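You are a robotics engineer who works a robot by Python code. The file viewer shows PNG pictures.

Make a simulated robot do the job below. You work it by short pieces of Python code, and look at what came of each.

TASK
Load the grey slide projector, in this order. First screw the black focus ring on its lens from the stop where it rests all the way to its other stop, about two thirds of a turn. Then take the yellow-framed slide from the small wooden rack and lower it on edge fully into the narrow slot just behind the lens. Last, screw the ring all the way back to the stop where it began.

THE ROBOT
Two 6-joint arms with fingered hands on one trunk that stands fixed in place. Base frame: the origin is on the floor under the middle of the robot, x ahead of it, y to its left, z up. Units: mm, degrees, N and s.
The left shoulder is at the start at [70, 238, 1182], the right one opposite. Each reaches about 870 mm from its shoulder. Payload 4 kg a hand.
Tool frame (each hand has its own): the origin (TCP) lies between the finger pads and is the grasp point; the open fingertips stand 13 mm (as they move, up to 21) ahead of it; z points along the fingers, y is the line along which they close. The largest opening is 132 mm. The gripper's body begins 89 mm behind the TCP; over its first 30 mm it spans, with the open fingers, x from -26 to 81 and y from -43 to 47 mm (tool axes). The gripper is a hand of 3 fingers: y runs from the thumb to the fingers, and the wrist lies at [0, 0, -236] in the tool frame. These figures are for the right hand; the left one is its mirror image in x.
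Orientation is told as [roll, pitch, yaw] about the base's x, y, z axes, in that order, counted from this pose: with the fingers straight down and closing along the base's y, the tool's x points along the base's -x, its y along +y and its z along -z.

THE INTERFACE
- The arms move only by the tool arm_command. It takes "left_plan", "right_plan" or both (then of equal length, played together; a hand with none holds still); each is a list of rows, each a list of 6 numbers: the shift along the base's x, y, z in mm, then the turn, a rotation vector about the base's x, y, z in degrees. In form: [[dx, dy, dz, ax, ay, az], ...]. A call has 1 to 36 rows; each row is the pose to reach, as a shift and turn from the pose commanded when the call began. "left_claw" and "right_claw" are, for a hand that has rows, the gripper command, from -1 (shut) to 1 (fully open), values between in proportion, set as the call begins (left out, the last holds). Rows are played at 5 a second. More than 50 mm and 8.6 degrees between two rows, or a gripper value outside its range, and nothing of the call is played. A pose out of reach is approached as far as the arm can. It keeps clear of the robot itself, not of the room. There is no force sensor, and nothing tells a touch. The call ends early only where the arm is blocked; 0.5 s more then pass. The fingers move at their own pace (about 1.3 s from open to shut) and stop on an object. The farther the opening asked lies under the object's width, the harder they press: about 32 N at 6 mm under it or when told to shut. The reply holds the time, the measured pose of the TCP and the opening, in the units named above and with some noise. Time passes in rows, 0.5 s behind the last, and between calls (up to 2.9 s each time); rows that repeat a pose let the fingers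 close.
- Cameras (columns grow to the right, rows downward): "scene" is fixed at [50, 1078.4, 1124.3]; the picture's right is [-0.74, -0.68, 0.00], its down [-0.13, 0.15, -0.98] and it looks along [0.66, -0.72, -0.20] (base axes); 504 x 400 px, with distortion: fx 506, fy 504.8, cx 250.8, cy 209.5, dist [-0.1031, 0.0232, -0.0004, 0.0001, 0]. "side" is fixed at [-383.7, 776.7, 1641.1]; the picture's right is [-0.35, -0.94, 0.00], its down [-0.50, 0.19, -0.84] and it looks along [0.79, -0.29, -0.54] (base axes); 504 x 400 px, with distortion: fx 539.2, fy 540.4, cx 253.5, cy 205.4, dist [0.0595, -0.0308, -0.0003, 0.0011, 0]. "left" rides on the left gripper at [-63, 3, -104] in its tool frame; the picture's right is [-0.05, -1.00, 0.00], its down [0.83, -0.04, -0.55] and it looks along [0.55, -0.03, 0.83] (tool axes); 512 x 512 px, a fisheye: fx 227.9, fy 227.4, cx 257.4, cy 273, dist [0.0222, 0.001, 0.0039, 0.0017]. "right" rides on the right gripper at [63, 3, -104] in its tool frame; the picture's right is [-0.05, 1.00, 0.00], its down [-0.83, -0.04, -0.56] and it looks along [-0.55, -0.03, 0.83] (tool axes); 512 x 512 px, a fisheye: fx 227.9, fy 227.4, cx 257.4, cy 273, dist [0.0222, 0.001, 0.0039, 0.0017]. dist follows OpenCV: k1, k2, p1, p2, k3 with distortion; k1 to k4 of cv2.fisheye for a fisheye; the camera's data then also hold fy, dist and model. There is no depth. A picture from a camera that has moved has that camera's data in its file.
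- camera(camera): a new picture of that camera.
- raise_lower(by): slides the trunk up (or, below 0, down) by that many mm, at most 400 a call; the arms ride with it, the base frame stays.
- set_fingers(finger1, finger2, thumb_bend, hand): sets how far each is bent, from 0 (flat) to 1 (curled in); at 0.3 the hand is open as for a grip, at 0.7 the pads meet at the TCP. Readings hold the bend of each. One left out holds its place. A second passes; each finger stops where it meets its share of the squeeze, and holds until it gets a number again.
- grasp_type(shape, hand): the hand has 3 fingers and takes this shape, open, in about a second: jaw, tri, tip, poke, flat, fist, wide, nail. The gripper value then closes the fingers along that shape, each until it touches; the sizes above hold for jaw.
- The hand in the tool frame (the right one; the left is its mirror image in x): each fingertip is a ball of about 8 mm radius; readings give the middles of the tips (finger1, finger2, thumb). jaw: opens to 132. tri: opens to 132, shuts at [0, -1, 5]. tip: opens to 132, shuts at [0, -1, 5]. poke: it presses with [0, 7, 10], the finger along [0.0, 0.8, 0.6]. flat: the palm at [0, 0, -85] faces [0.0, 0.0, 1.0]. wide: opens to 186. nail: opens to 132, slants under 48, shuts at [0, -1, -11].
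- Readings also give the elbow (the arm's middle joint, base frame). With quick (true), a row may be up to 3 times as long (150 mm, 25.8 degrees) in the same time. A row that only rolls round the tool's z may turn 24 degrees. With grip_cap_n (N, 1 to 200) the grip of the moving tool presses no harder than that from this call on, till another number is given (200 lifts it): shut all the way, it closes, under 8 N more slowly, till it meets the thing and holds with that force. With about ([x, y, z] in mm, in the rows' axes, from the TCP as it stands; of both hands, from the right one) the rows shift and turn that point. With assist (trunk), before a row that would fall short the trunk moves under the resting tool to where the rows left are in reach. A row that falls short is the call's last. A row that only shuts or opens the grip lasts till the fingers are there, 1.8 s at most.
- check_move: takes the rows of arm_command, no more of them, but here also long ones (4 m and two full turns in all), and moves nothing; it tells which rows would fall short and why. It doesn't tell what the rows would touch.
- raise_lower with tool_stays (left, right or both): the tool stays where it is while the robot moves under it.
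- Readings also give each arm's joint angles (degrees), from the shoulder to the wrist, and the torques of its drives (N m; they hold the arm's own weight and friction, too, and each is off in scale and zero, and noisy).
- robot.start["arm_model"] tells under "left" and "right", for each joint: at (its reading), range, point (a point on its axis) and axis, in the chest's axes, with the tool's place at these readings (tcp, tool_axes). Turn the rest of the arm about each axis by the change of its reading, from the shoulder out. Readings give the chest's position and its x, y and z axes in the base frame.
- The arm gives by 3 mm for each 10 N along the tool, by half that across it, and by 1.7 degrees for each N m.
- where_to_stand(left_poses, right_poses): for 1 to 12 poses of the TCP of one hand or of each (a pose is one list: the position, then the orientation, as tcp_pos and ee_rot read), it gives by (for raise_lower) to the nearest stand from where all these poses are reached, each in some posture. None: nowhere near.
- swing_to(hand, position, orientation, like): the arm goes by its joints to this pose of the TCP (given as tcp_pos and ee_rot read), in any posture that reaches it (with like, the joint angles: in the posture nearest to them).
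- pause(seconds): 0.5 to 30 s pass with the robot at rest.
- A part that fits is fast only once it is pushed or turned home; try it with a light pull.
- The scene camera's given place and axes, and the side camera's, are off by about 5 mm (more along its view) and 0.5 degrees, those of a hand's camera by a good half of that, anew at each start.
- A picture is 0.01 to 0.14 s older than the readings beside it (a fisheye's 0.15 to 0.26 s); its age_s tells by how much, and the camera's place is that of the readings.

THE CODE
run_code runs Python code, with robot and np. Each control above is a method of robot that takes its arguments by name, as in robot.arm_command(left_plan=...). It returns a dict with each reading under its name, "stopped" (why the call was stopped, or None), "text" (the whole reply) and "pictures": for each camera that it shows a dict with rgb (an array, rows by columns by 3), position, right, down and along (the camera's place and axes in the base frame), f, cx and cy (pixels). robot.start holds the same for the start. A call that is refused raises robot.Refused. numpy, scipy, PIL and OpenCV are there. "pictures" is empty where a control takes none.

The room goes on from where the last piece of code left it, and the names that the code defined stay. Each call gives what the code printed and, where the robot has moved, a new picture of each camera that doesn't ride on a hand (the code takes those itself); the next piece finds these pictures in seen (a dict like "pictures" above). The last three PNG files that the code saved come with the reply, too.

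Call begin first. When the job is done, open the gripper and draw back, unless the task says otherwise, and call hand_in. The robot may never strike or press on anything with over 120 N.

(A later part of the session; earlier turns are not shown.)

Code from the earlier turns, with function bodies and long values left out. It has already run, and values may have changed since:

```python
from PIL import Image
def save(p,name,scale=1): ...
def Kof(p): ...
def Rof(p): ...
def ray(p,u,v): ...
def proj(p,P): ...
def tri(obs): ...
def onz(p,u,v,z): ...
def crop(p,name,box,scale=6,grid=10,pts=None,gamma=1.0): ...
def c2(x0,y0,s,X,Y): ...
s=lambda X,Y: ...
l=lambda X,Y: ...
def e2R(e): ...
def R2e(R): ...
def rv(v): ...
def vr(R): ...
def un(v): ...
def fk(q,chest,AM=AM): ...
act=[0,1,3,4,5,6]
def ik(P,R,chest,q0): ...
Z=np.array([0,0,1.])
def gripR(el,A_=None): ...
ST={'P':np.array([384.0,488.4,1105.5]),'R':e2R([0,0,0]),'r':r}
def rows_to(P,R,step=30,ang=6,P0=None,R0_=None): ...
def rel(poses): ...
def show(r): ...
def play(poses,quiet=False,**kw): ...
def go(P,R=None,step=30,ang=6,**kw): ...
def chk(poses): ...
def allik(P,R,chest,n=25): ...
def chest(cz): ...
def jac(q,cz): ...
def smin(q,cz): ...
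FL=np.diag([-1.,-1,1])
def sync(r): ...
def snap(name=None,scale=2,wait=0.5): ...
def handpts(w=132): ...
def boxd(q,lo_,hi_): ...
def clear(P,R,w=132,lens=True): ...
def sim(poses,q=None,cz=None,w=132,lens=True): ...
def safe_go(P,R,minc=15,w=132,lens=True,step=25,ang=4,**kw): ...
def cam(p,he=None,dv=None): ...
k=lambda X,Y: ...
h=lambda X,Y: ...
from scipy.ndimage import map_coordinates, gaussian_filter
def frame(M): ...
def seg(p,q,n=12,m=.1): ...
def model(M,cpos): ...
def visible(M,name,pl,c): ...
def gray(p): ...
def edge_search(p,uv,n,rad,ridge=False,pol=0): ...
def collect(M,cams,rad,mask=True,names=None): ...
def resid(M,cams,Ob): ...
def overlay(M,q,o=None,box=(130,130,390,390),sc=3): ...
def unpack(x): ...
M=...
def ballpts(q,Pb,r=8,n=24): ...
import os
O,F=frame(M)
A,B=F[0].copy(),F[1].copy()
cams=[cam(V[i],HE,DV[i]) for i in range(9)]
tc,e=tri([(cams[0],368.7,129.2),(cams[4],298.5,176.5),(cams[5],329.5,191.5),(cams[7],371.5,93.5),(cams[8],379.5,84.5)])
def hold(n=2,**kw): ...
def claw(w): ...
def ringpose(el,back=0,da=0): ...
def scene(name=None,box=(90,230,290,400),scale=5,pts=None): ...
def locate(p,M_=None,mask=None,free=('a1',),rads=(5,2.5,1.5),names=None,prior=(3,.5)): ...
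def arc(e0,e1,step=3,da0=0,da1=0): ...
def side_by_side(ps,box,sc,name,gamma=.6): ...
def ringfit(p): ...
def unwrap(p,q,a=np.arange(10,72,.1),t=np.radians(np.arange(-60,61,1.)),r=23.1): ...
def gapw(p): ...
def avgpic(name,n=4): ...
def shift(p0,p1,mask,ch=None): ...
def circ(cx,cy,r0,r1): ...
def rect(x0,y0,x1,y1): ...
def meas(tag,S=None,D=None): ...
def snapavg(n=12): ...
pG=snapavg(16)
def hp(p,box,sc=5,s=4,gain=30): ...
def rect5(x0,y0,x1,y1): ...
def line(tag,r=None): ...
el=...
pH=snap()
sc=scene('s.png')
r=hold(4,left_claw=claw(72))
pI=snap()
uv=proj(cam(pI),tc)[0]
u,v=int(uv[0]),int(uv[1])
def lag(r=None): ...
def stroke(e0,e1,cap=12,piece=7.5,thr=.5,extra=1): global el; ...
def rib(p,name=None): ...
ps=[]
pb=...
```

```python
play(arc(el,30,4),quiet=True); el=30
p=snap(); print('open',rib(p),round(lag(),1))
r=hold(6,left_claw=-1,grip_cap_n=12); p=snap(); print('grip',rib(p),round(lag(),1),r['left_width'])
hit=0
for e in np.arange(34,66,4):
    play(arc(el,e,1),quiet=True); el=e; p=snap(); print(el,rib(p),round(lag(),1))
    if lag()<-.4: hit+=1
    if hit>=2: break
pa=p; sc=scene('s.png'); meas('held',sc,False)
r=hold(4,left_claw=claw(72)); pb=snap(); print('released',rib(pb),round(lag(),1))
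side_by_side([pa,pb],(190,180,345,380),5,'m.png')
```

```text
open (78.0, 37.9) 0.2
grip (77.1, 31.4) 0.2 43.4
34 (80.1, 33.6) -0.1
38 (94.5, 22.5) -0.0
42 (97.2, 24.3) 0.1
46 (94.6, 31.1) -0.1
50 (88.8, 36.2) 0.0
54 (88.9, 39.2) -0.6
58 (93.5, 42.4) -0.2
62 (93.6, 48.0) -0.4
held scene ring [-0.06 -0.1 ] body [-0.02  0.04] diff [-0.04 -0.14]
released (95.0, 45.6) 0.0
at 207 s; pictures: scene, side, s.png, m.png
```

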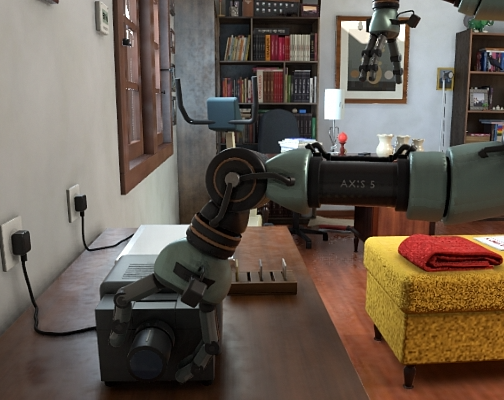

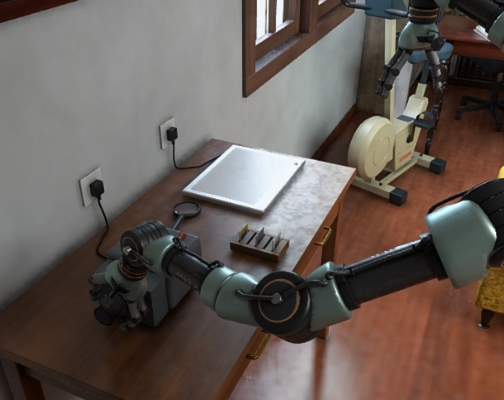

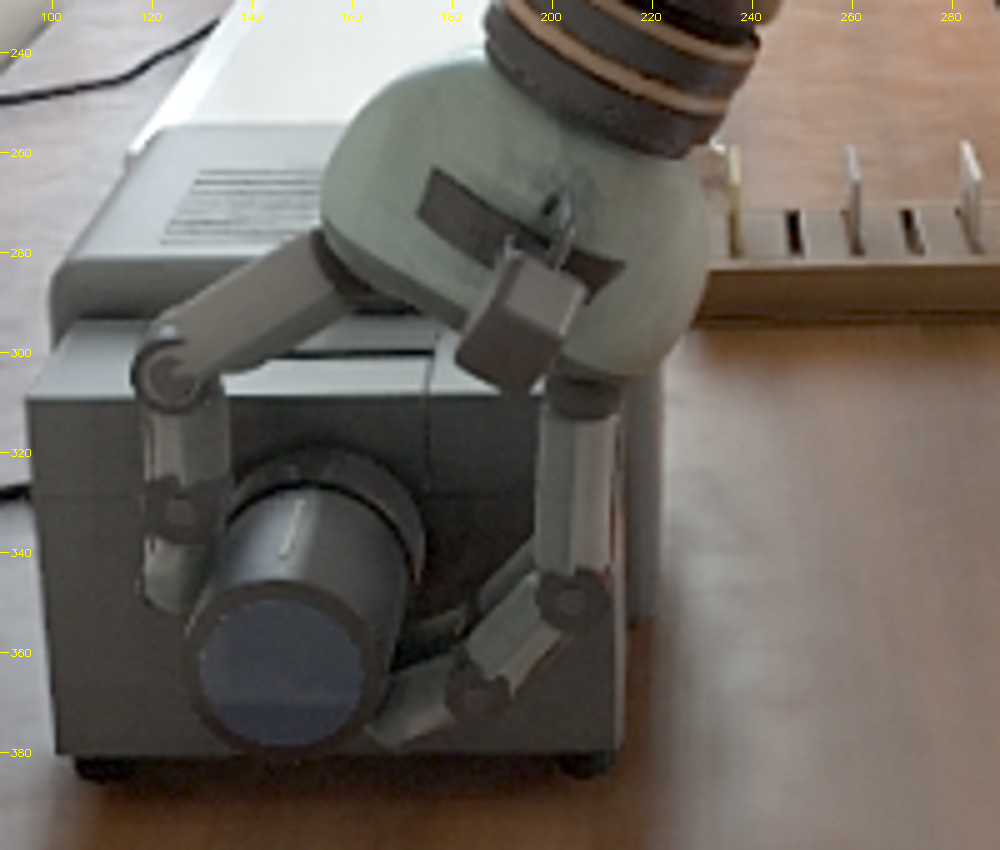

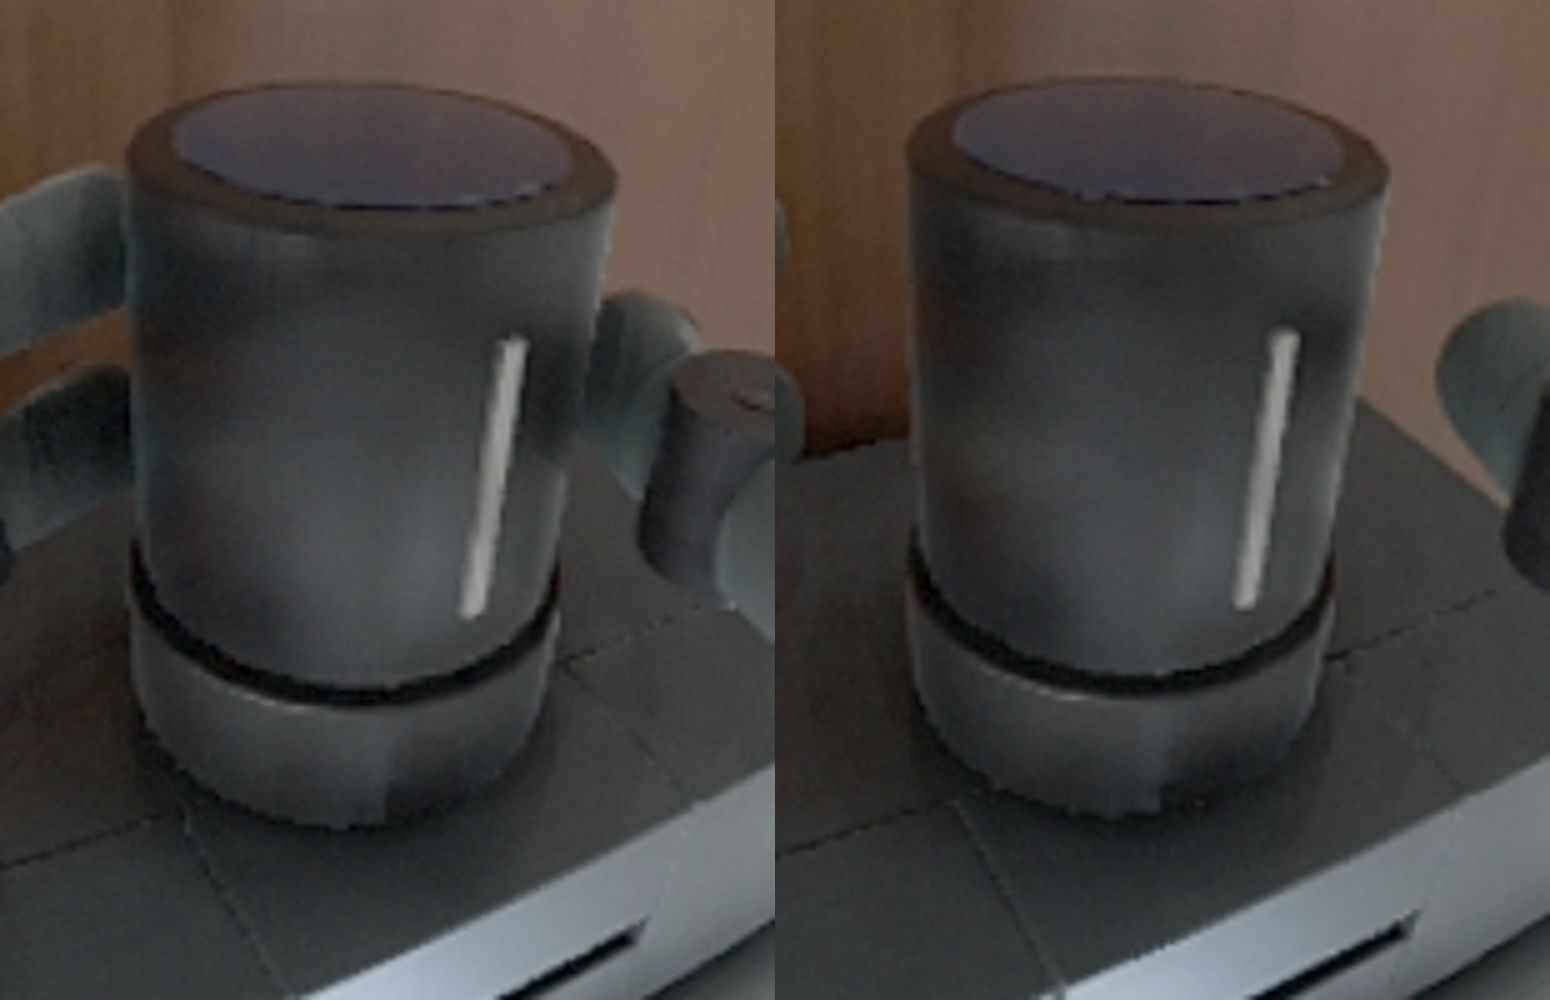

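```python
play(arc(el,65,3),quiet=True); el=65
Sa=avgpic('scene'); p0=snap()
hit,pa,pb=stroke(50,65,cap=14,piece=3,extra=9)
Sb=avgpic('scene')
mR=rect(143,329,153,343)
print('rib shift in scene px',shift(Sa,Sb,mR),' (1 deg = %.2f px)'%(np.radians(1)*23.5*506/570),rib(p0),rib(pb)); meas('now',Sb,False)
side_by_side([Sa,Sb],(115,310,185,390),10,'m.png')
```

```text
stroke 50->65.0 lag0 0.4 lags [-0.1 -0.7 -0.4 -0.5 -0.3] released 0.3 bg shift [-1.76 -0.6 ] w 43.5 41.0 tips [[-12.0, 29.4, 5.9], [11.4, 27.7, 6.5], [-0.2, -30.9, 3.9]]
rib shift in scene px [-0. -0.]  (1 deg = 0.36 px) (93.6, 43.9) (90.8, 45.4)
now scene ring [-0.04 -0.05] body [-0.01  0.03] diff [-0.02 -0.08]
at 218 s; pictures: scene, side, m.png
```

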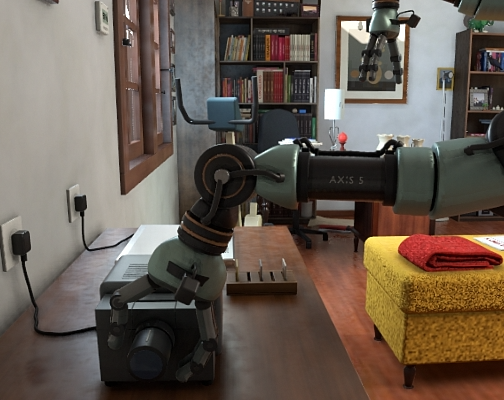

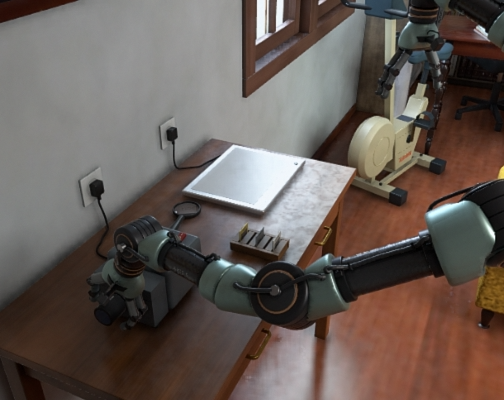

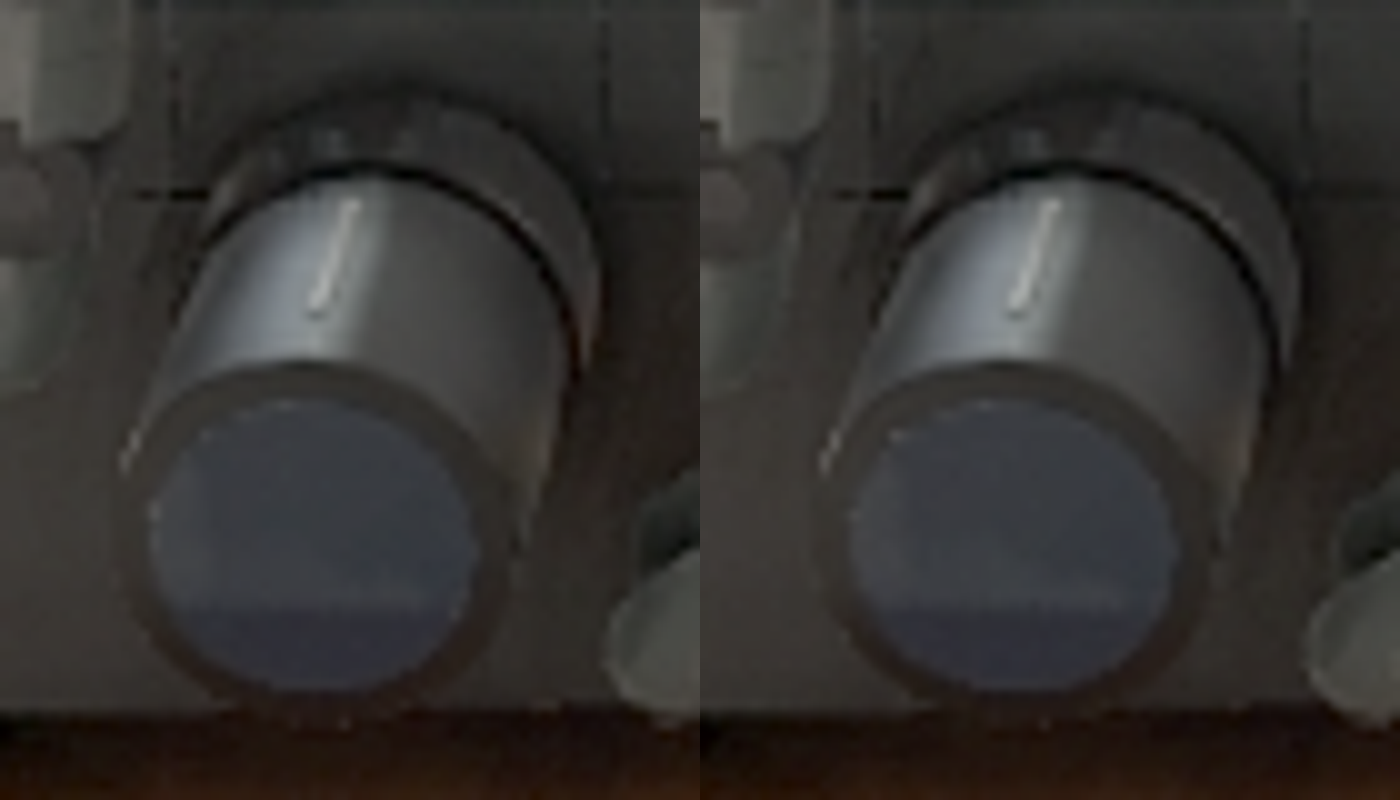

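```python
Sring=Sb
play(arc(el,58,3),quiet=True); el=58
go(*ringpose(58,60),step=12)
r=robot.raise_lower(by=80,tool_stays='left'); ST['r']=r; show(r)
# body top from vent ends
vt,e=tri([(cams[1],)+k(387,947),(cams[2],)+k(452,972),(cams[0],)+h(442,644)]); print('vent near',F@(vt-O),e)
vt,e=tri([(cams[1],)+k(726,801),(cams[2],)+k(690,752),(cams[0],)+h(594,600)]); print('vent far',F@(vt-O),e)
YS=np.array([718,397,822.])
def pickR(phi,flip,a=None):
    a=A if a is None else a
    R=rv(np.cross(Z,a)*phi)@gripR(90,a); return R@FL if flip else R
SL=O+A*M['sa']+Z*15
for cz in (1100,1180,1260):
  for phi in (18,25):
    for flip in (0,1):
        R1=pickR(phi,flip); R2=rv([0,0,90])@R1
        print(cz,phi,flip,'z',R1[:,2]); 
        for q in allik(YS,R1,chest(cz),8): print('    rack',q.round(0),round(smin(q,cz),2))
        for q in allik(SL,R2,chest(cz),8): print('    slot',q.round(0),round(smin(q,cz),2))
```

```text
t 220.4 P [490.1 732.4 887.9] err [-1.65 -0.28 -0.07] [-0.21  0.21 -0.12] w 71.7 q [-0.1, 72.1, 0.0, 76.1, 53.9, -59.1, -142.6] chz 1223.1  
t 222.3 P [490.4 731.5 887.7] err [-1.35 -1.18 -0.27] [-0.28  0.14 -0.12] w 71.7 q [5.1, 59.3, 0.0, 67.0, 43.9, -54.9, -149.2] chz 1302.0  
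vent near [-77.2  -54.14  14.12] [0.86 1.11 0.3 ]
vent far [-74.69  53.85  16.11] [0.53 0.18 0.38]
1100 18 0 z [ 0.22 -0.22 -0.95]
    rack [  72.   20.    0.   24. -158.   89.   28.] 0.38
    rack [  72.   20.    0.   24.   22.  -89. -152.] 0.38
    slot [ 59.  48.   0.  46.  21. -95. -80.] 0.8
    slot [-57. 132.   0.  46. 150. -52. -76.] 0.68
    slot [-57. 132.   0.  46. -30.  52. 104.] 0.68
1100 18 1 z [ 0.22 -0.22 -0.95]
    rack [ 72.  20.   0.  24.  22. -89.  28.] 0.38
    rack [  72.   20.    0.   24. -158.   89. -152.] 0.38
    slot [ 59.  48.   0.  46.  21. -95. 100.] 0.81
    slot [  59.   48.    0.   46. -159.   95.  -80.] 0.81
    slot [-57. 132.   0.  46. -30.  52. -76.] 0.68
    slot [-57. 132.   0.  46. 150. -52. 104.] 0.68
1100 25 0 z [ 0.3  -0.3  -0.91]
    rack [  65.   23.    0.   35.   32.  -90. -152.] 0.68
    rack [  65.   23.    0.   35. -148.   90.   28.] 0.68
    slot [  48.   51.    0.   59. -152.   91.  107.] 1.0
    slot [ 48.  51.   0.  59.  28. -91. -73.] 1.0
1100 25 1 z [ 0.3  -0.3  -0.91]
    rack [  65.   23.    0.   35. -148.   90. -152.] 0.68
    rack [ 65.  23.   0.  35.  32. -90.  28.] 0.68
    slot [  48.   51.    0.   59. -152.   91.  -73.] 1.0
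    slot [-48. 129.   0.  59. -47.  42. -64.] 0.73
1180 18 0 z [ 0.22 -0.22 -0.95]
1180 18 1 z [ 0.22 -0.22 -0.95]
    slot [ 51.  47.   0.  44.  24. -85. 102.] 0.79
1180 25 0 z [ 0.3  -0.3  -0.91]
    rack [  66.   21.    0.   18. -148.   76.   21.] 0.2
    rack [  74.   21.    0.    4. -150.   70.   17.] 0.2
    rack [  74.   21.    0.    4.   30.  -70. -163.] 0.2
    rack [  66.   21.    0.   18.   32.  -76. -159.] 0.2
    slot [  39.   50.    0.   57. -150.   82.  109.] 1.04
    slot [ 39.  50.   0.  57.  30. -82. -71.] 1.04
    slot [-61. 130.   0.  57. 142. -32. -67.] 0.65
1180 25 1 z [ 0.3  -0.3  -0.91]
    rack [ 66.  21.   0.  18.  32. -76.  21.] 0.21
    slot [-61. 130.   0.  57. -38.  32. -67.] 0.65
    slot [  39.   50.    0.   57. -150.   82.  -71.] 1.04
    slot [-61. 130.   0.  57. 142. -32. 113.] 0.65
    slot [ 39.  50.   0.  57.  30. -82. 109.] 1.04
1260 18 0 z [ 0.22 -0.22 -0.95]
    slot [ 49.  44.   0.  33.  24. -73. -80.] 0.59
    slot [  49.   44.    0.   33. -156.   73.  100.] 0.59
1260 18 1 z [ 0.22 -0.22 -0.95]
    slot [  49.   44.    0.   33. -156.   73.  -80.] 0.59
    slot [ 49.  44.   0.  33.  24. -73. 100.] 0.59
1260 25 0 z [ 0.3  -0.3  -0.91]
    slot [  36.   46.    0.   49. -152.   71.  107.] 1.0
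    slot [ 36.  46.   0.  49.  28. -71. -73.] 1.0
1260 25 1 z [ 0.3  -0.3  -0.91]
    slot [  36.   46.    0.   49. -152.   71.  -73.] 1.0
    slot [ 36.  46.   0.  49.  28. -71. 107.] 1.0
at 222 s; pictures: scene, side
```

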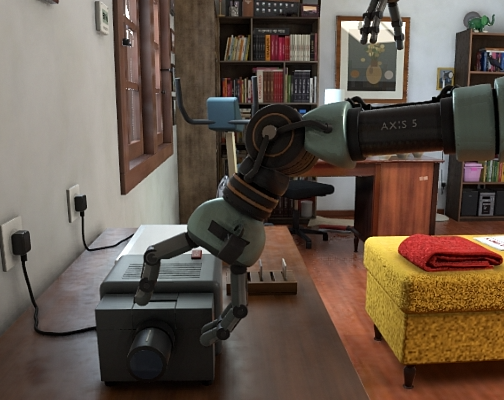

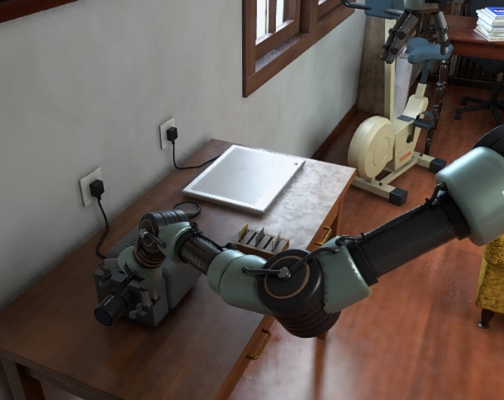

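```python
safe_go(ST['P']+Z*75-A*20,gripR(65),minc=5,w=72)
W1=np.array([600,520,1000.])
o=safe_go(W1,pickR(18,0),w=72)
cz=ST['r']['chest position'][2]; q=np.array(ST['r']['left_joint angles'])
for c_ in np.linspace(cz,1100,5):
    q,e=ik(ST['P'],ST['R'],chest(c_),q); print(round(c_),q.round(0),round(e,1),round(smin(q,c_),2))
p=snap('l.png')
```

```text
t 223.6 P [504.7 718.2 962.6] err [-1.14 -0.3  -0.37] [-0.07  0.35 -0.12] w 71.7 q [16.0, 61.9, 0.0, 68.9, 47.1, -73.0, -152.8] chz 1302.0  
t 226.0 P [ 599.6  518.8 1001. ] err [-0.4 -1.2  1. ] [-0.2   0.34 -0.24] w 71.7 q [45.2, 40.4, 0.0, 58.3, 45.6, -101.2, -152.1] chz 1303.4  
1303 [  45.   40.    0.   57.   45. -100. -153.] 0.0 1.07
1253 [  50.   41.    0.   59.   45. -106. -151.] 0.0 1.08
1202 [  56.   41.    0.   59.   43. -112. -150.] 0.0 1.06
1151 [  62.   41.    0.   58.   41. -115. -150.] 8.3 1.03
1100 [  84.   36.    0.   32.   24. -115. -161.] 25.0 0.53
at 226 s; pictures: scene, side, l.png
```

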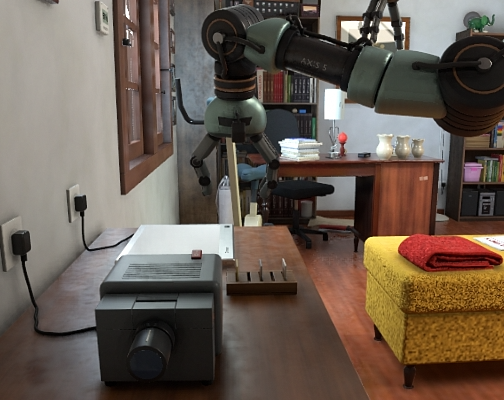

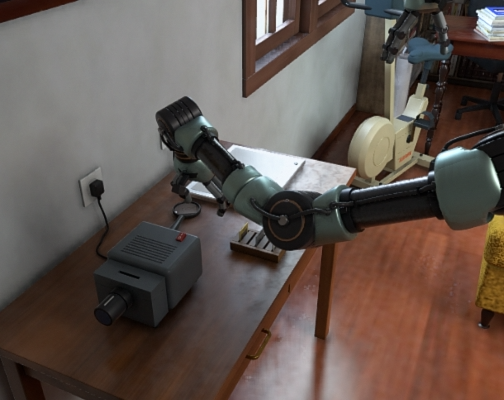

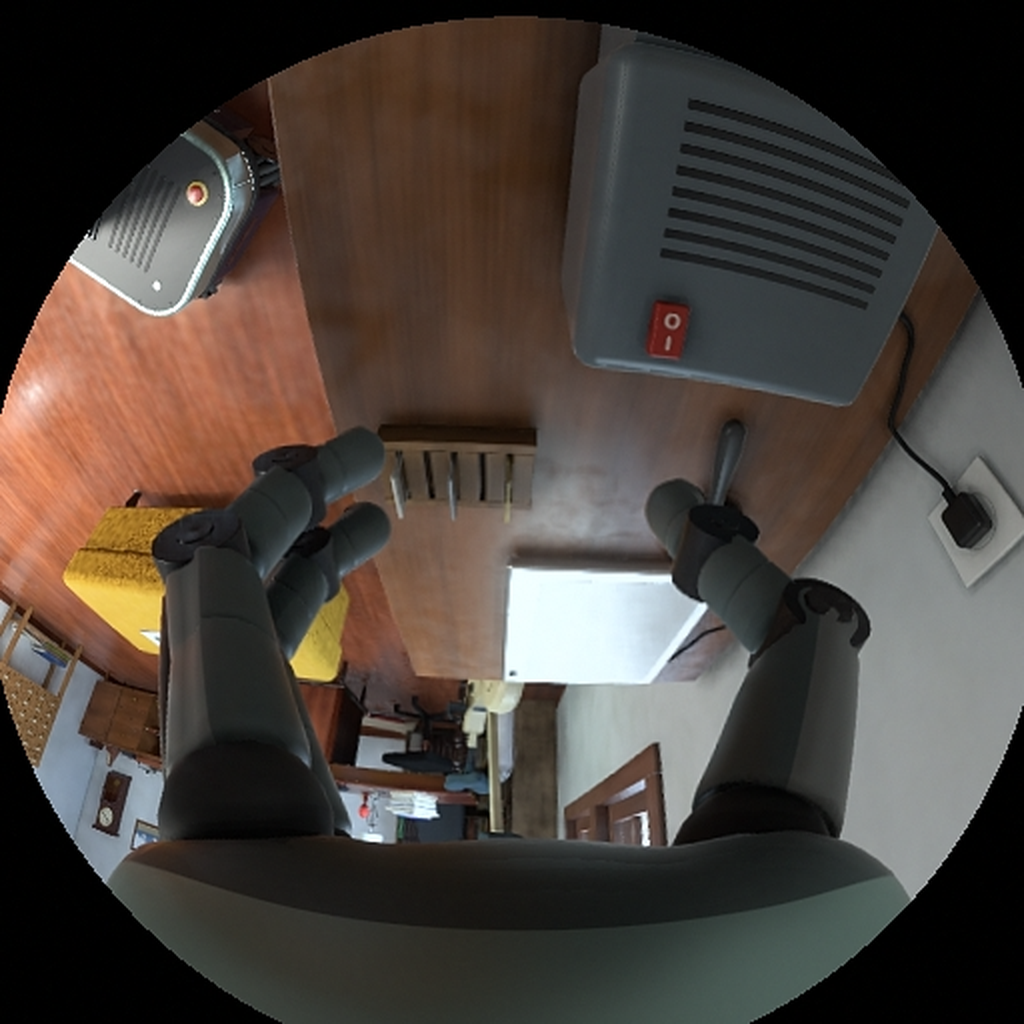

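```python
pR0=p
ims=[];ims2=[]
for shp in ('jaw','tip','nail'):
    r=robot.grasp_type(shape=shp,hand='left')
    r=hold(8,left_claw=claw(24)); print(shp,'24',r['left_width'],r['left_fingertips'],r['left_bend'])
    r=hold(5,left_claw=claw(3),grip_cap_n=10); r=robot.pause(seconds=.5); print(shp,r['left_width'],r['left_fingertips'],r['left_bend'])
    ims.append(scene()); ims2.append(snap())
side_by_side(ims,(185,115,285,215),6,'s.png'); side_by_side(ims2,(80,150,440,440),2,'m.png')
```

```text
jaw 24 24.1 [[-11.7, 19.4, 5.4], [12.0, 20.9, 5.0], [0.8, -21.5, 4.7]] [0.63, 0.63, 0.63]
jaw 3.2 [[-12.0, 9.0, 4.7], [12.0, 8.8, 5.0], [0.8, -11.2, 3.6]] [0.69, 0.69, 0.69]
tip 24 25.1 [[-11.9, 19.9, 4.7], [12.2, 20.5, 5.4], [-0.1, -21.3, 3.6]] [0.63, 0.63, 0.62]
tip 2.8 [[-11.9, 9.7, 5.2], [12.1, 9.5, 5.0], [0.0, -11.5, 3.9]] [0.69, 0.69, 0.69]
nail 24 24.3 [[-12.0, 19.3, -10.9], [12.2, 20.1, -10.8], [0.5, -20.5, -11.9]] [0.68, 0.68, 0.52]
nail 4.1 [[-11.4, 9.7, -10.5], [11.4, 9.6, -10.2], [-0.3, -12.6, -11.2]] [0.74, 0.74, 0.88]
at 249 s; pictures: scene, side, s.png
```

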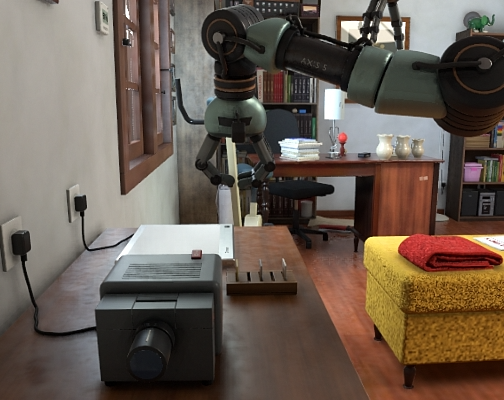

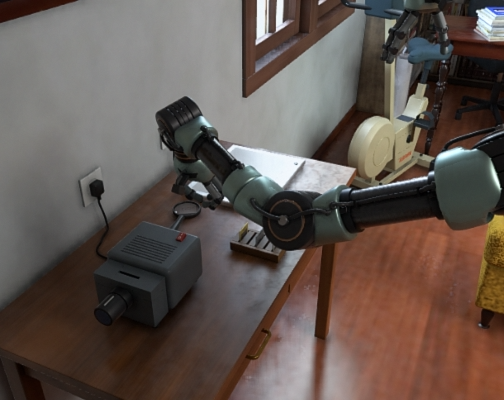

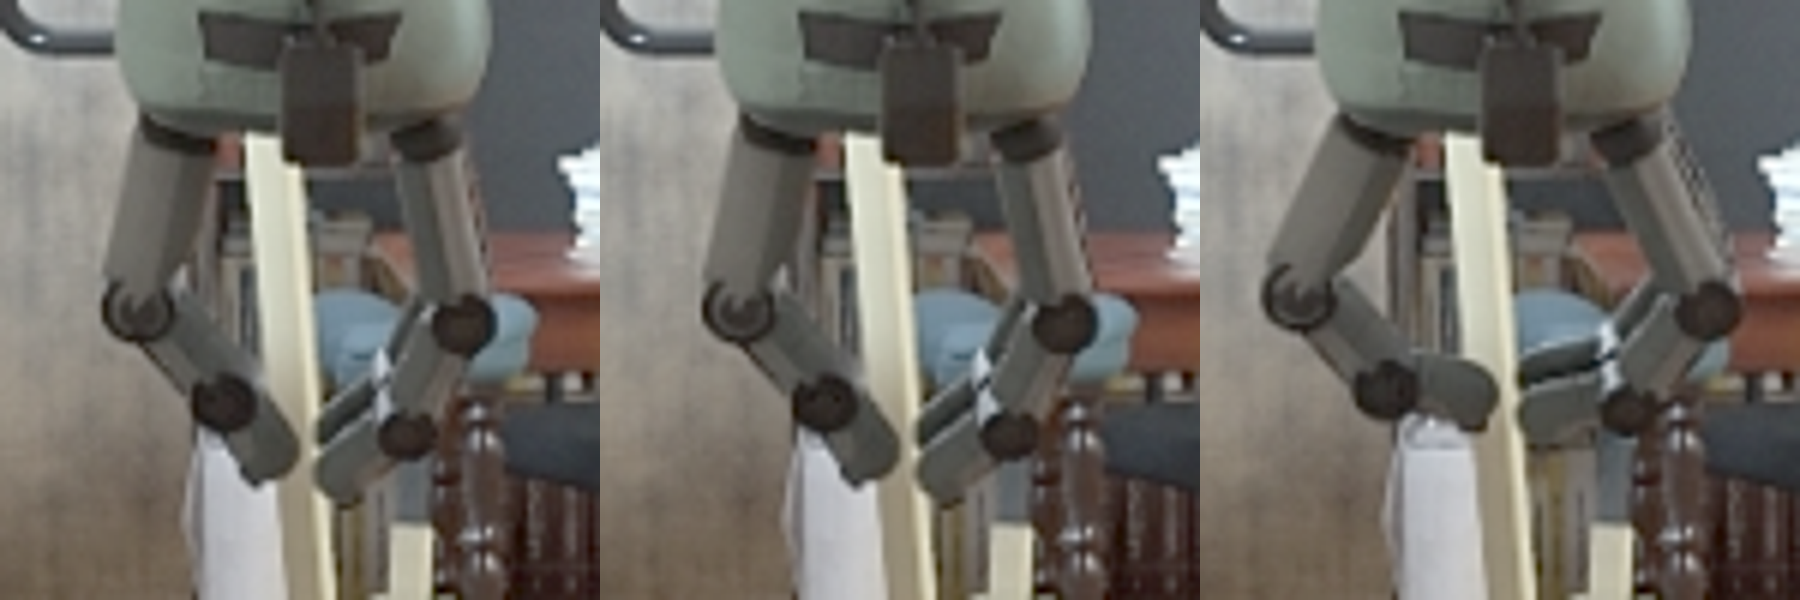

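```python
r=robot.grasp_type(shape='jaw',hand='left'); ST['r']=r; print(r['left_width'])
r=robot.raise_lower(by=-70,tool_stays='left'); ST['r']=r; show(r)
go(np.array([650,455,920.]),pickR(22,0),step=25)
r=robot.raise_lower(by=-100,tool_stays='left'); ST['r']=r; show(r); print(r['right_tcp_pos'])
VR=[snap()]
def look(T_,R,d): return T_-R[:,2]*d,R
vs=[look(YS,pickR(25,0),60),
    look(YS,rv(A*-30)@pickR(15,0),65),
    look(YS,rv(A*-45)@pickR(5,0),75),
    look(YS,rv([0,0,35])@pickR(28,0),65),
    look(YS,rv([0,0,75])@pickR(25,0),65),]
Pp,Rp=ST['P'],ST['R']; q=None
for P,R in vs:
    o=sim(rows_to(P,R,P0=Pp,R0_=Rp),q); q=o[0]; hp_,hr=handpts(); print(P.round(0),o,'lowest',((P+hp_@R.T)[:,2]-hr).min().round(0)); Pp,Rp=P,R
crop(VR[0],'a.png',(170,170,330,300),6,gamma=.7)
```

```text
128.1
t 251.6 P [ 599.5  518.9 1001.5] err [-0.5 -1.1  1.5] [-0.2   0.34 -0.24] w 131.3 q [52.0, 41.4, 0.0, 60.5, 44.7, -109.3, -149.9] chz 1233.0  
t 253.0 P [652.2 453.3 919.7] err [ 2.2 -1.7 -0.3] [ 0.07  0.07 -0.12] w 131.3 q [48.6, 31.9, 0.0, 55.2, 41.2, -96.4, -149.7] chz 1232.7  
t 255.0 P [649.2 454.6 920.5] err [-0.8 -0.4  0.5] [ 0.07  0.07 -0.02] w 131.3 q [57.6, 33.0, 0.0, 58.6, 40.3, -107.7, -146.0] chz 1133.5  
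[624.7, 6.8, 1104.3]
[700. 415. 876.] (array([  61.66,   25.71,    0.  ,   43.42,   35.01,  -95.46, -149.89]), np.float64(0.0), np.float64(0.89), np.float64(39.0), np.float64(5.0)) lowest 855.0
[684. 387. 876.] (array([  38.75,   17.44,    0.  ,   86.17,    8.39,  -92.92, -143.39]), np.float64(0.0), np.float64(1.19), np.float64(48.0), np.float64(11.0)) lowest 821.0
[676. 364. 875.] (array([  32.72,    3.96,    0.  ,   92.67,  -21.76,  -87.4 , -144.87]), np.float64(0.0), np.float64(1.91), np.float64(43.0), np.float64(8.0)) lowest 806.0
[688. 402. 879.] (array([  44.89,   25.06,    0.  ,   74.54,   28.72,  -93.86, -105.15]), np.float64(0.0), np.float64(1.67), np.float64(46.0), np.float64(5.0)) lowest 857.0
[694. 383. 881.] (array([ 48.78,  12.48,   0.  ,  73.03,  -0.87, -99.31, -68.26]), np.float64(0.0), np.float64(1.72), np.float64(44.0), np.float64(6.0)) lowest 859.0
at 256 s; pictures: scene, side, a.png
```

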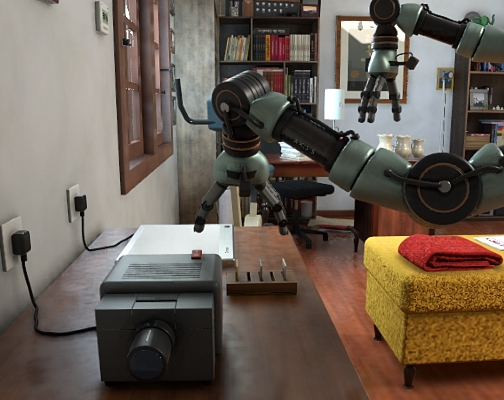

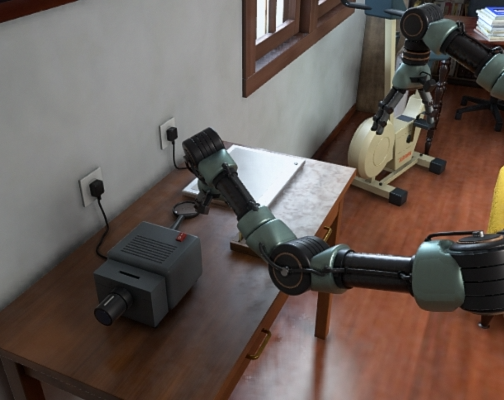

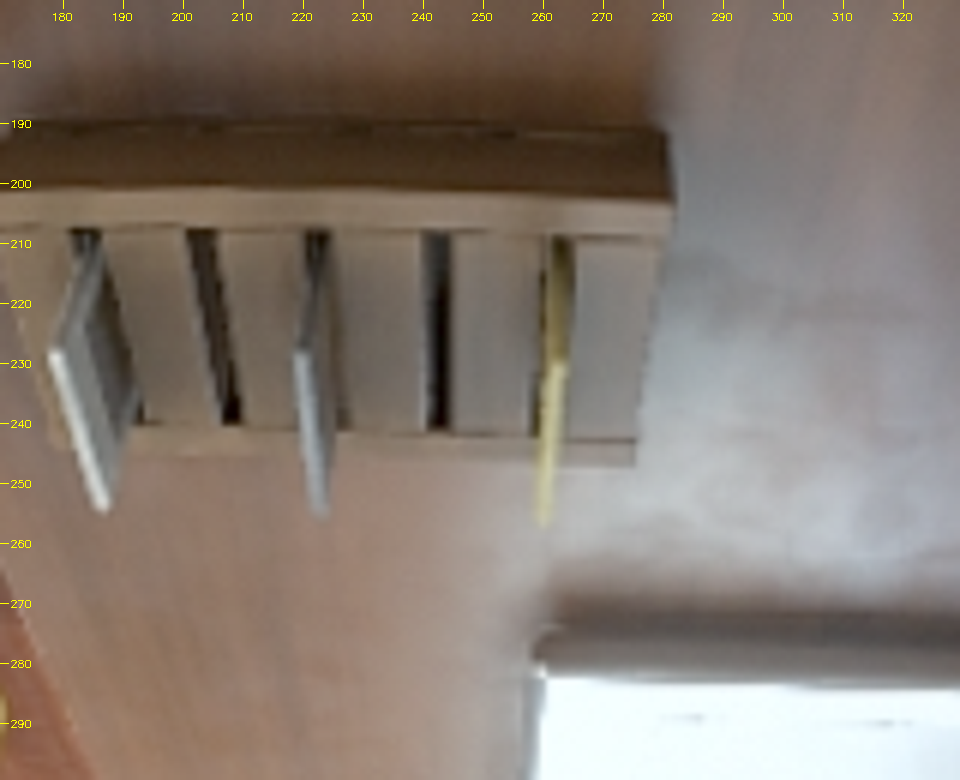

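```python
hold(3,left_claw=claw(76))
vs=[look(YS,pickR(25,0),58),
    look(YS,rv(A*-30)@pickR(15,0),85),
    look(YS,rv(A*-42)@pickR(5,0),105),
    look(YS,rv([0,0,35])@pickR(28,0),68),
    look(YS,rv([0,0,75])@pickR(25,0),65),]
hp_,hr=handpts(76)
for P,R in vs:
    low=min(((p_+hp_@R_.T)[:,2]-hr).min() for p_,R_ in rows_to(P,R)); print('lowest',low)
    if low<848: print('skip'); continue
    if safe_go(P,R,w=76) is None: break
    VR.append(snap())
def tile(ps,T_,half=60,sc=4,name='m.png',cols=3,pts=None,gamma=.7):
    ims=[]; offs=[]
    for i,p in enumerate(ps):
        q=cam(p) if 'P' in p else p
        u,v=proj(q,T_)[0].round().astype(int); box=(u-half,v-half,u+half,v+half); offs.append((u-half,v-half))
        crop(p,'t.png',box,sc,grid=20,gamma=gamma,pts=None if pts is None else proj(q,pts)); ims.append(np.array(Image.open('t.png')))
    os.remove('t.png')
    while len(ims)%cols: ims.append(ims[0]*0)
    Image.fromarray(np.vstack([np.hstack(ims[i:i+cols]) for i in range(0,len(ims),cols)])).save(name); return offs
offs=tile(VR,YS-Z*15,half=50,sc=6); print(offs)
```

```text
lowest 852.962893572054
t 258.8 P [701.6 412.9 875.6] err [ 0.88 -1.49  1.03] [-0.05  0.33 -0.24] w 75.8 q [61.8, 25.7, 0.0, 44.4, 34.9, -96.4, -149.6] chz 1133.5  
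lowest 851.085305363876
t 261.3 P [673.3 384.4 892.6] err [-0.07  0.73 -0.5 ] [ 0.02  0.22 -0.02] w 75.8 q [38.9, 18.0, 0.0, 90.6, 8.9, -97.3, -142.8] chz 1133.5  
lowest 851.4962193310894
t 263.5 P [661.7 352.1 898.5] err [-0.2  -2.06 -1.23] [-0.21 -0.04 -0.17] w 75.9 q [34.9, 3.5, 0.0, 96.9, -20.5, -95.4, -146.8] chz 1133.4  
lowest 851.7458420873267
t 267.3 P [687.5 402.9 881.1] err [ 0.92  0.26 -0.94] [0.1  0.08 0.03] w 75.9 q [45.0, 25.3, 0.0, 76.1, 28.7, -95.0, -104.6] chz 1134.0  
lowest 859.3070480813105
t 270.3 P [693.1 382.9 880.9] err [-1.07 -0.44 -0.01] [-0.31 -0.18 -0.29] w 75.9 q [48.6, 12.8, 0.0, 74.5, -0.4, -100.1, -68.3] chz 1134.1  
[(np.int64(213), np.int64(176)), (np.int64(211), np.int64(153)), (np.int64(201), np.int64(149)), (np.int64(201), np.int64(144)), (np.int64(211), np.int64(151)), (np.int64(210), np.int64(153))]
at 271 s; pictures: scene, side, m.png
```

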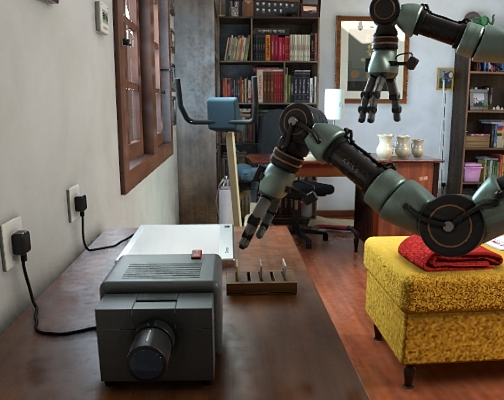

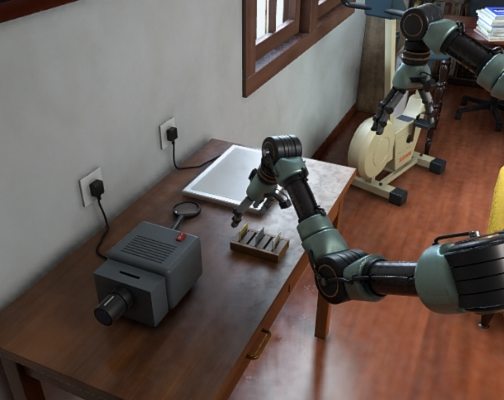

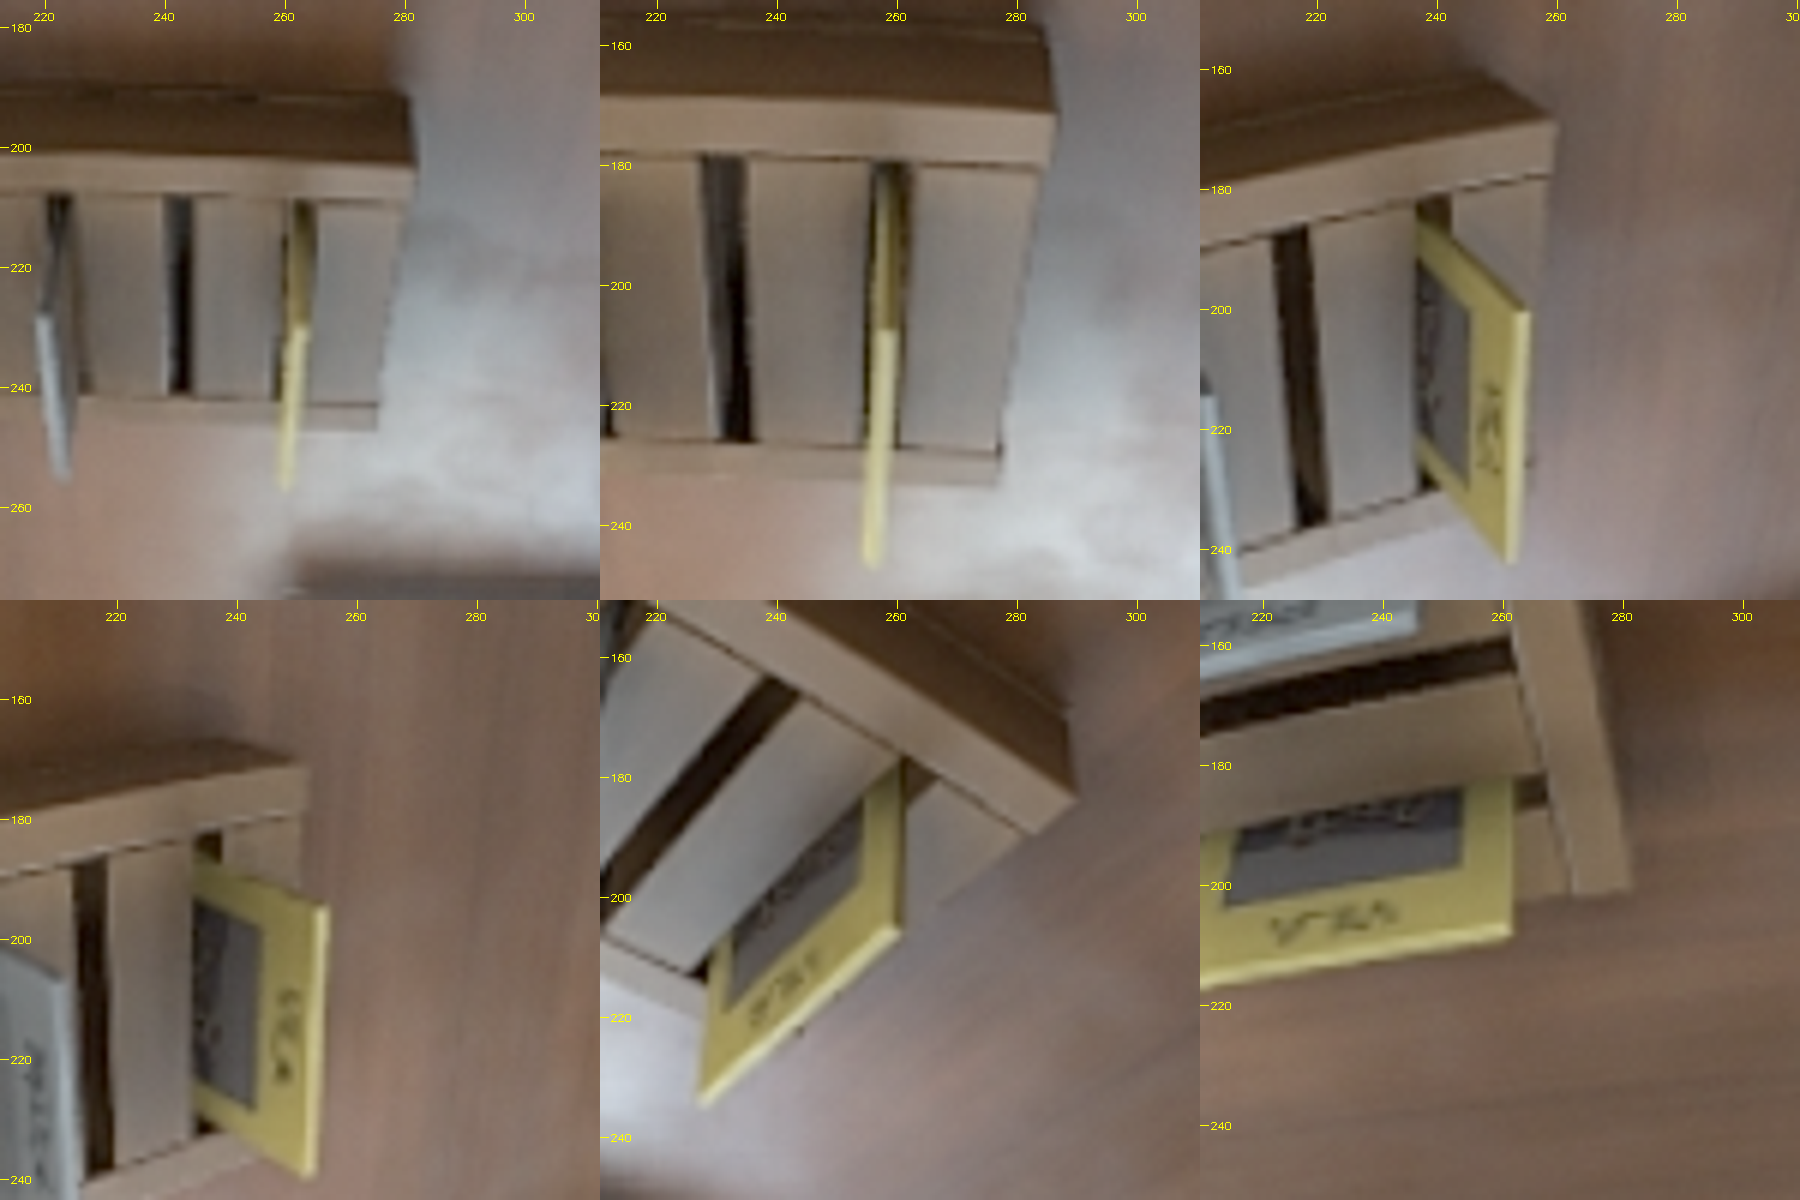

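```python
def t_(i,X,Y,ps=None,o=None,s=6): 
    ps=VR if ps is None else ps; o=offs if o is None else o
    return (cam(ps[i]),)+c2(o[i][0],o[i][1],s,X,Y)
n_,e=tri([t_(0,297,327),t_(1,287,330),t_(2,323,312),t_(3,322,307),t_(4,297,330),t_(5,311,330)]); print(n_,e)
f_,e=tri([t_(0,286,491),t_(1,273,567),t_(2,313,563),t_(3,310,576),t_(4,102,502)]); print(f_,e)
rc,e=tri([t_(0,416,166),t_(1,456,113),t_(2,356,121),t_(3,307,166),t_(4,478,197),t_(5,432,288)]); print(rc,e)
rb,e=tri([t_(0,408,97),t_(1,445,28),t_(2,283,70),t_(3,228,138),t_(4,470,115)]); print('rack bottom',rb,e)
print(np.linalg.norm(n_-f_),np.degrees(np.arctan2(*(n_-f_)[[1,0]])),(n_+f_)/2)
# slot of the rack, near end corners
g1,e=tri([t_(0,291,199),t_(1,273,159),t_(2,216,201),t_(3,194,238),t_(4,303,155),t_(5,343,173)]); print(g1,e)
g2,e=tri([t_(0,318,200),t_(1,313,161),t_(2,250,194),t_(3,221,231),t_(4,338,176),t_(5,349,204)]); print(g2,e,np.linalg.norm(g1-g2),F@((g1+g2)/2-n_))
```

```text
[715.64 397.04 814.41] [0.87 0.55 1.61 0.94 0.5  0.56]
[750.91 362.06 814.13] [1.35 0.88 1.95 0.82 0.84]
[721.19 422.89 783.13] [0.35 0.99 1.6  0.51 0.58 0.79]
rack bottom [719.94 423.18 761.18] [0.56 0.66 1.57 0.61 0.86]
49.67498086627205 135.2451644560108 [733.28 379.55 814.27]
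[710.76 398.56 783.06] [1.22 1.   1.65 0.47 1.05 0.41]
[714.7  402.73 783.33] [0.84 1.11 1.67 0.62 0.45 0.72] 5.7360907646134525 [  4.61   0.48 -31.22]
at 271 s; pictures: none, as the robot has not moved
```

```python
ST_top=(n_+f_)/2; As=un(np.r_[(n_-f_)[:2],0]); As=un(As+A); Bs=np.cross(As,Z)
for cz in (1020,1060,1100):
  for phi in (16,18,20,22,25):
    R1=pickR(phi,1,As); R2=rv([0,0,90])@R1
    P1=ST_top-Z*8-R1[:,2]*4.5; P2=O+A*M['sa']+Z*14-R2[:,2]*4.5
    o=[]
    for P,R,q0 in ((P1,R1,[72,20,0,24,22,-89,28]),(P1+Z*45,R1,[72,20,0,24,22,-89,28]),(P2,R2,[59,48,0,46,21,-95,100]),(P2+Z*50,R2,[59,48,0,46,21,-95,100])):
        q,e=ik(P,R,chest(cz),q0); o.append(f'q4 {q[3]:.0f} q6 {q[5]:.0f} e {e:.1f} s {smin(q,cz):.2f}')
    print(cz,phi,' | '.join(o))
```

```text
1020 16 q4 11 q6 -89 e 3.6 s 0.00 | q4 11 q6 -92 e 5.4 s 0.00 | q4 36 q6 -101 e 0.0 s 0.61 | q4 26 q6 -101 e 0.0 s 0.38
1020 18 q4 11 q6 -88 e 0.9 s 0.00 | q4 11 q6 -92 e 2.7 s 0.00 | q4 42 q6 -102 e 0.0 s 0.73 | q4 35 q6 -103 e 0.0 s 0.59
1020 20 q4 21 q6 -92 e 0.0 s 0.27 | q4 11 q6 -91 e 0.0 s 0.00 | q4 47 q6 -102 e 0.0 s 0.82 | q4 41 q6 -104 e 0.0 s 0.72
1020 22 q4 26 q6 -93 e 0.0 s 0.43 | q4 23 q6 -96 e 0.0 s 0.34 | q4 52 q6 -101 e 0.0 s 0.89 | q4 47 q6 -104 e 0.0 s 0.82
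1020 25 q4 32 q6 -94 e 0.0 s 0.59 | q4 30 q6 -97 e 0.0 s 0.54 | q4 58 q6 -100 e 0.0 s 0.97 | q4 53 q6 -104 e 0.0 s 0.92
1060 16 q4 11 q6 -85 e 3.7 s 0.00 | q4 11 q6 -89 e 3.7 s 0.00 | q4 40 q6 -99 e 0.0 s 0.68 | q4 35 q6 -101 e 0.0 s 0.58
1060 18 q4 11 q6 -85 e 1.2 s 0.00 | q4 11 q6 -88 e 1.0 s 0.00 | q4 45 q6 -99 e 0.0 s 0.79 | q4 41 q6 -102 e 0.0 s 0.71
1060 20 q4 19 q6 -88 e 0.0 s 0.24 | q4 20 q6 -92 e 0.0 s 0.27 | q4 50 q6 -99 e 0.0 s 0.87 | q4 46 q6 -102 e 0.0 s 0.81
1060 22 q4 25 q6 -89 e 0.0 s 0.41 | q4 26 q6 -94 e 0.0 s 0.43 | q4 54 q6 -98 e 0.0 s 0.93 | q4 51 q6 -102 e 0.0 s 0.88
1060 25 q4 31 q6 -90 e 0.0 s 0.57 | q4 32 q6 -95 e 0.0 s 0.59 | q4 59 q6 -96 e 0.0 s 0.99 | q4 57 q6 -101 e 0.0 s 0.96
1100 16 q4 11 q6 -81 e 5.6 s 0.00 | q4 11 q6 -85 e 3.6 s 0.00 | q4 42 q6 -96 e 0.0 s 0.72 | q4 39 q6 -99 e 0.0 s 0.67
1100 18 q4 11 q6 -81 e 3.2 s 0.00 | q4 11 q6 -85 e 1.0 s 0.00 | q4 47 q6 -95 e 0.0 s 0.82 | q4 45 q6 -100 e 0.0 s 0.78
1100 20 q4 11 q6 -80 e 0.8 s 0.00 | q4 20 q6 -88 e 0.0 s 0.26 | q4 51 q6 -95 e 0.0 s 0.89 | q4 49 q6 -100 e 0.0 s 0.86
1100 22 q4 20 q6 -83 e 0.0 s 0.25 | q4 26 q6 -90 e 0.0 s 0.42 | q4 55 q6 -94 e 0.0 s 0.95 | q4 54 q6 -99 e 0.0 s 0.92
1100 25 q4 27 q6 -85 e 0.0 s 0.46 | q4 31 q6 -91 e 0.0 s 0.57 | q4 60 q6 -92 e 0.0 s 1.01 | q4 59 q6 -97 e 0.0 s 0.98
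at 271 s; pictures: none, as the robot has not moved
```

```python
PHI=22.5
Rp_=pickR(PHI,1,As)
GS=np.array([0,-.9,4.5])
def pickpose(up,side=0,along=0): return ST_top-Z*9+Z*up+Bs*side+As*along-Rp_@GS,Rp_
Pm=np.array([690,390,900.])
safe_go(Pm,rv([0,0,-50])@Rp_@rv([0,0,0]) if False else rv([0,0,50])@pickR(PHI,0)@rv([0,0,-75]),w=76)
safe_go(pickpose(80)[0]+As*25,Rp_,w=76)
q=np.array(ST['r']['left_joint angles'])
for c_ in (1130,1090,1050):
    q,e=ik(ST['P'],ST['R'],chest(c_),q); print(round(c_),q.round(0),round(e,1),round(smin(q,c_),2))
print(chk(rows_to(*pickpose(50))))
p=snap('l.png')
```

```text
t 273.9 P [690.7 389.6 899.2] err [ 0.7 -0.4 -0.8] [-0.23 -0.26 -0.14] w 75.9 q [50.6, 19.1, 0.0, 73.4, 15.5, -101.8, -16.4] chz 1134.1  
t 278.2 P [716.6 397.8 890.1] err [ 1.59 -1.27  0.67] [-0.21 -0.08 -0.17] w 75.9 q [67.2, 22.5, 0.0, 38.7, 29.2, -96.0, 30.8] chz 1134.1  
1130 [ 68.  22.   0.  37.  29. -95.  30.] 0.0 0.71
1090 [ 72.  22.   0.  37.  28. -99.  31.] 0.0 0.71
1050 [  77.   22.    0.   35.   26. -102.   32.] 0.0 0.66
every row is in reach
left fingertips at the last pose, as now bent (base frame): [[774.0, 403.0, 859.0], [759.0, 420.0, 850.0], [701.0, 346.0, 856.0]]
at 279 s; pictures: scene, side, l.png
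```

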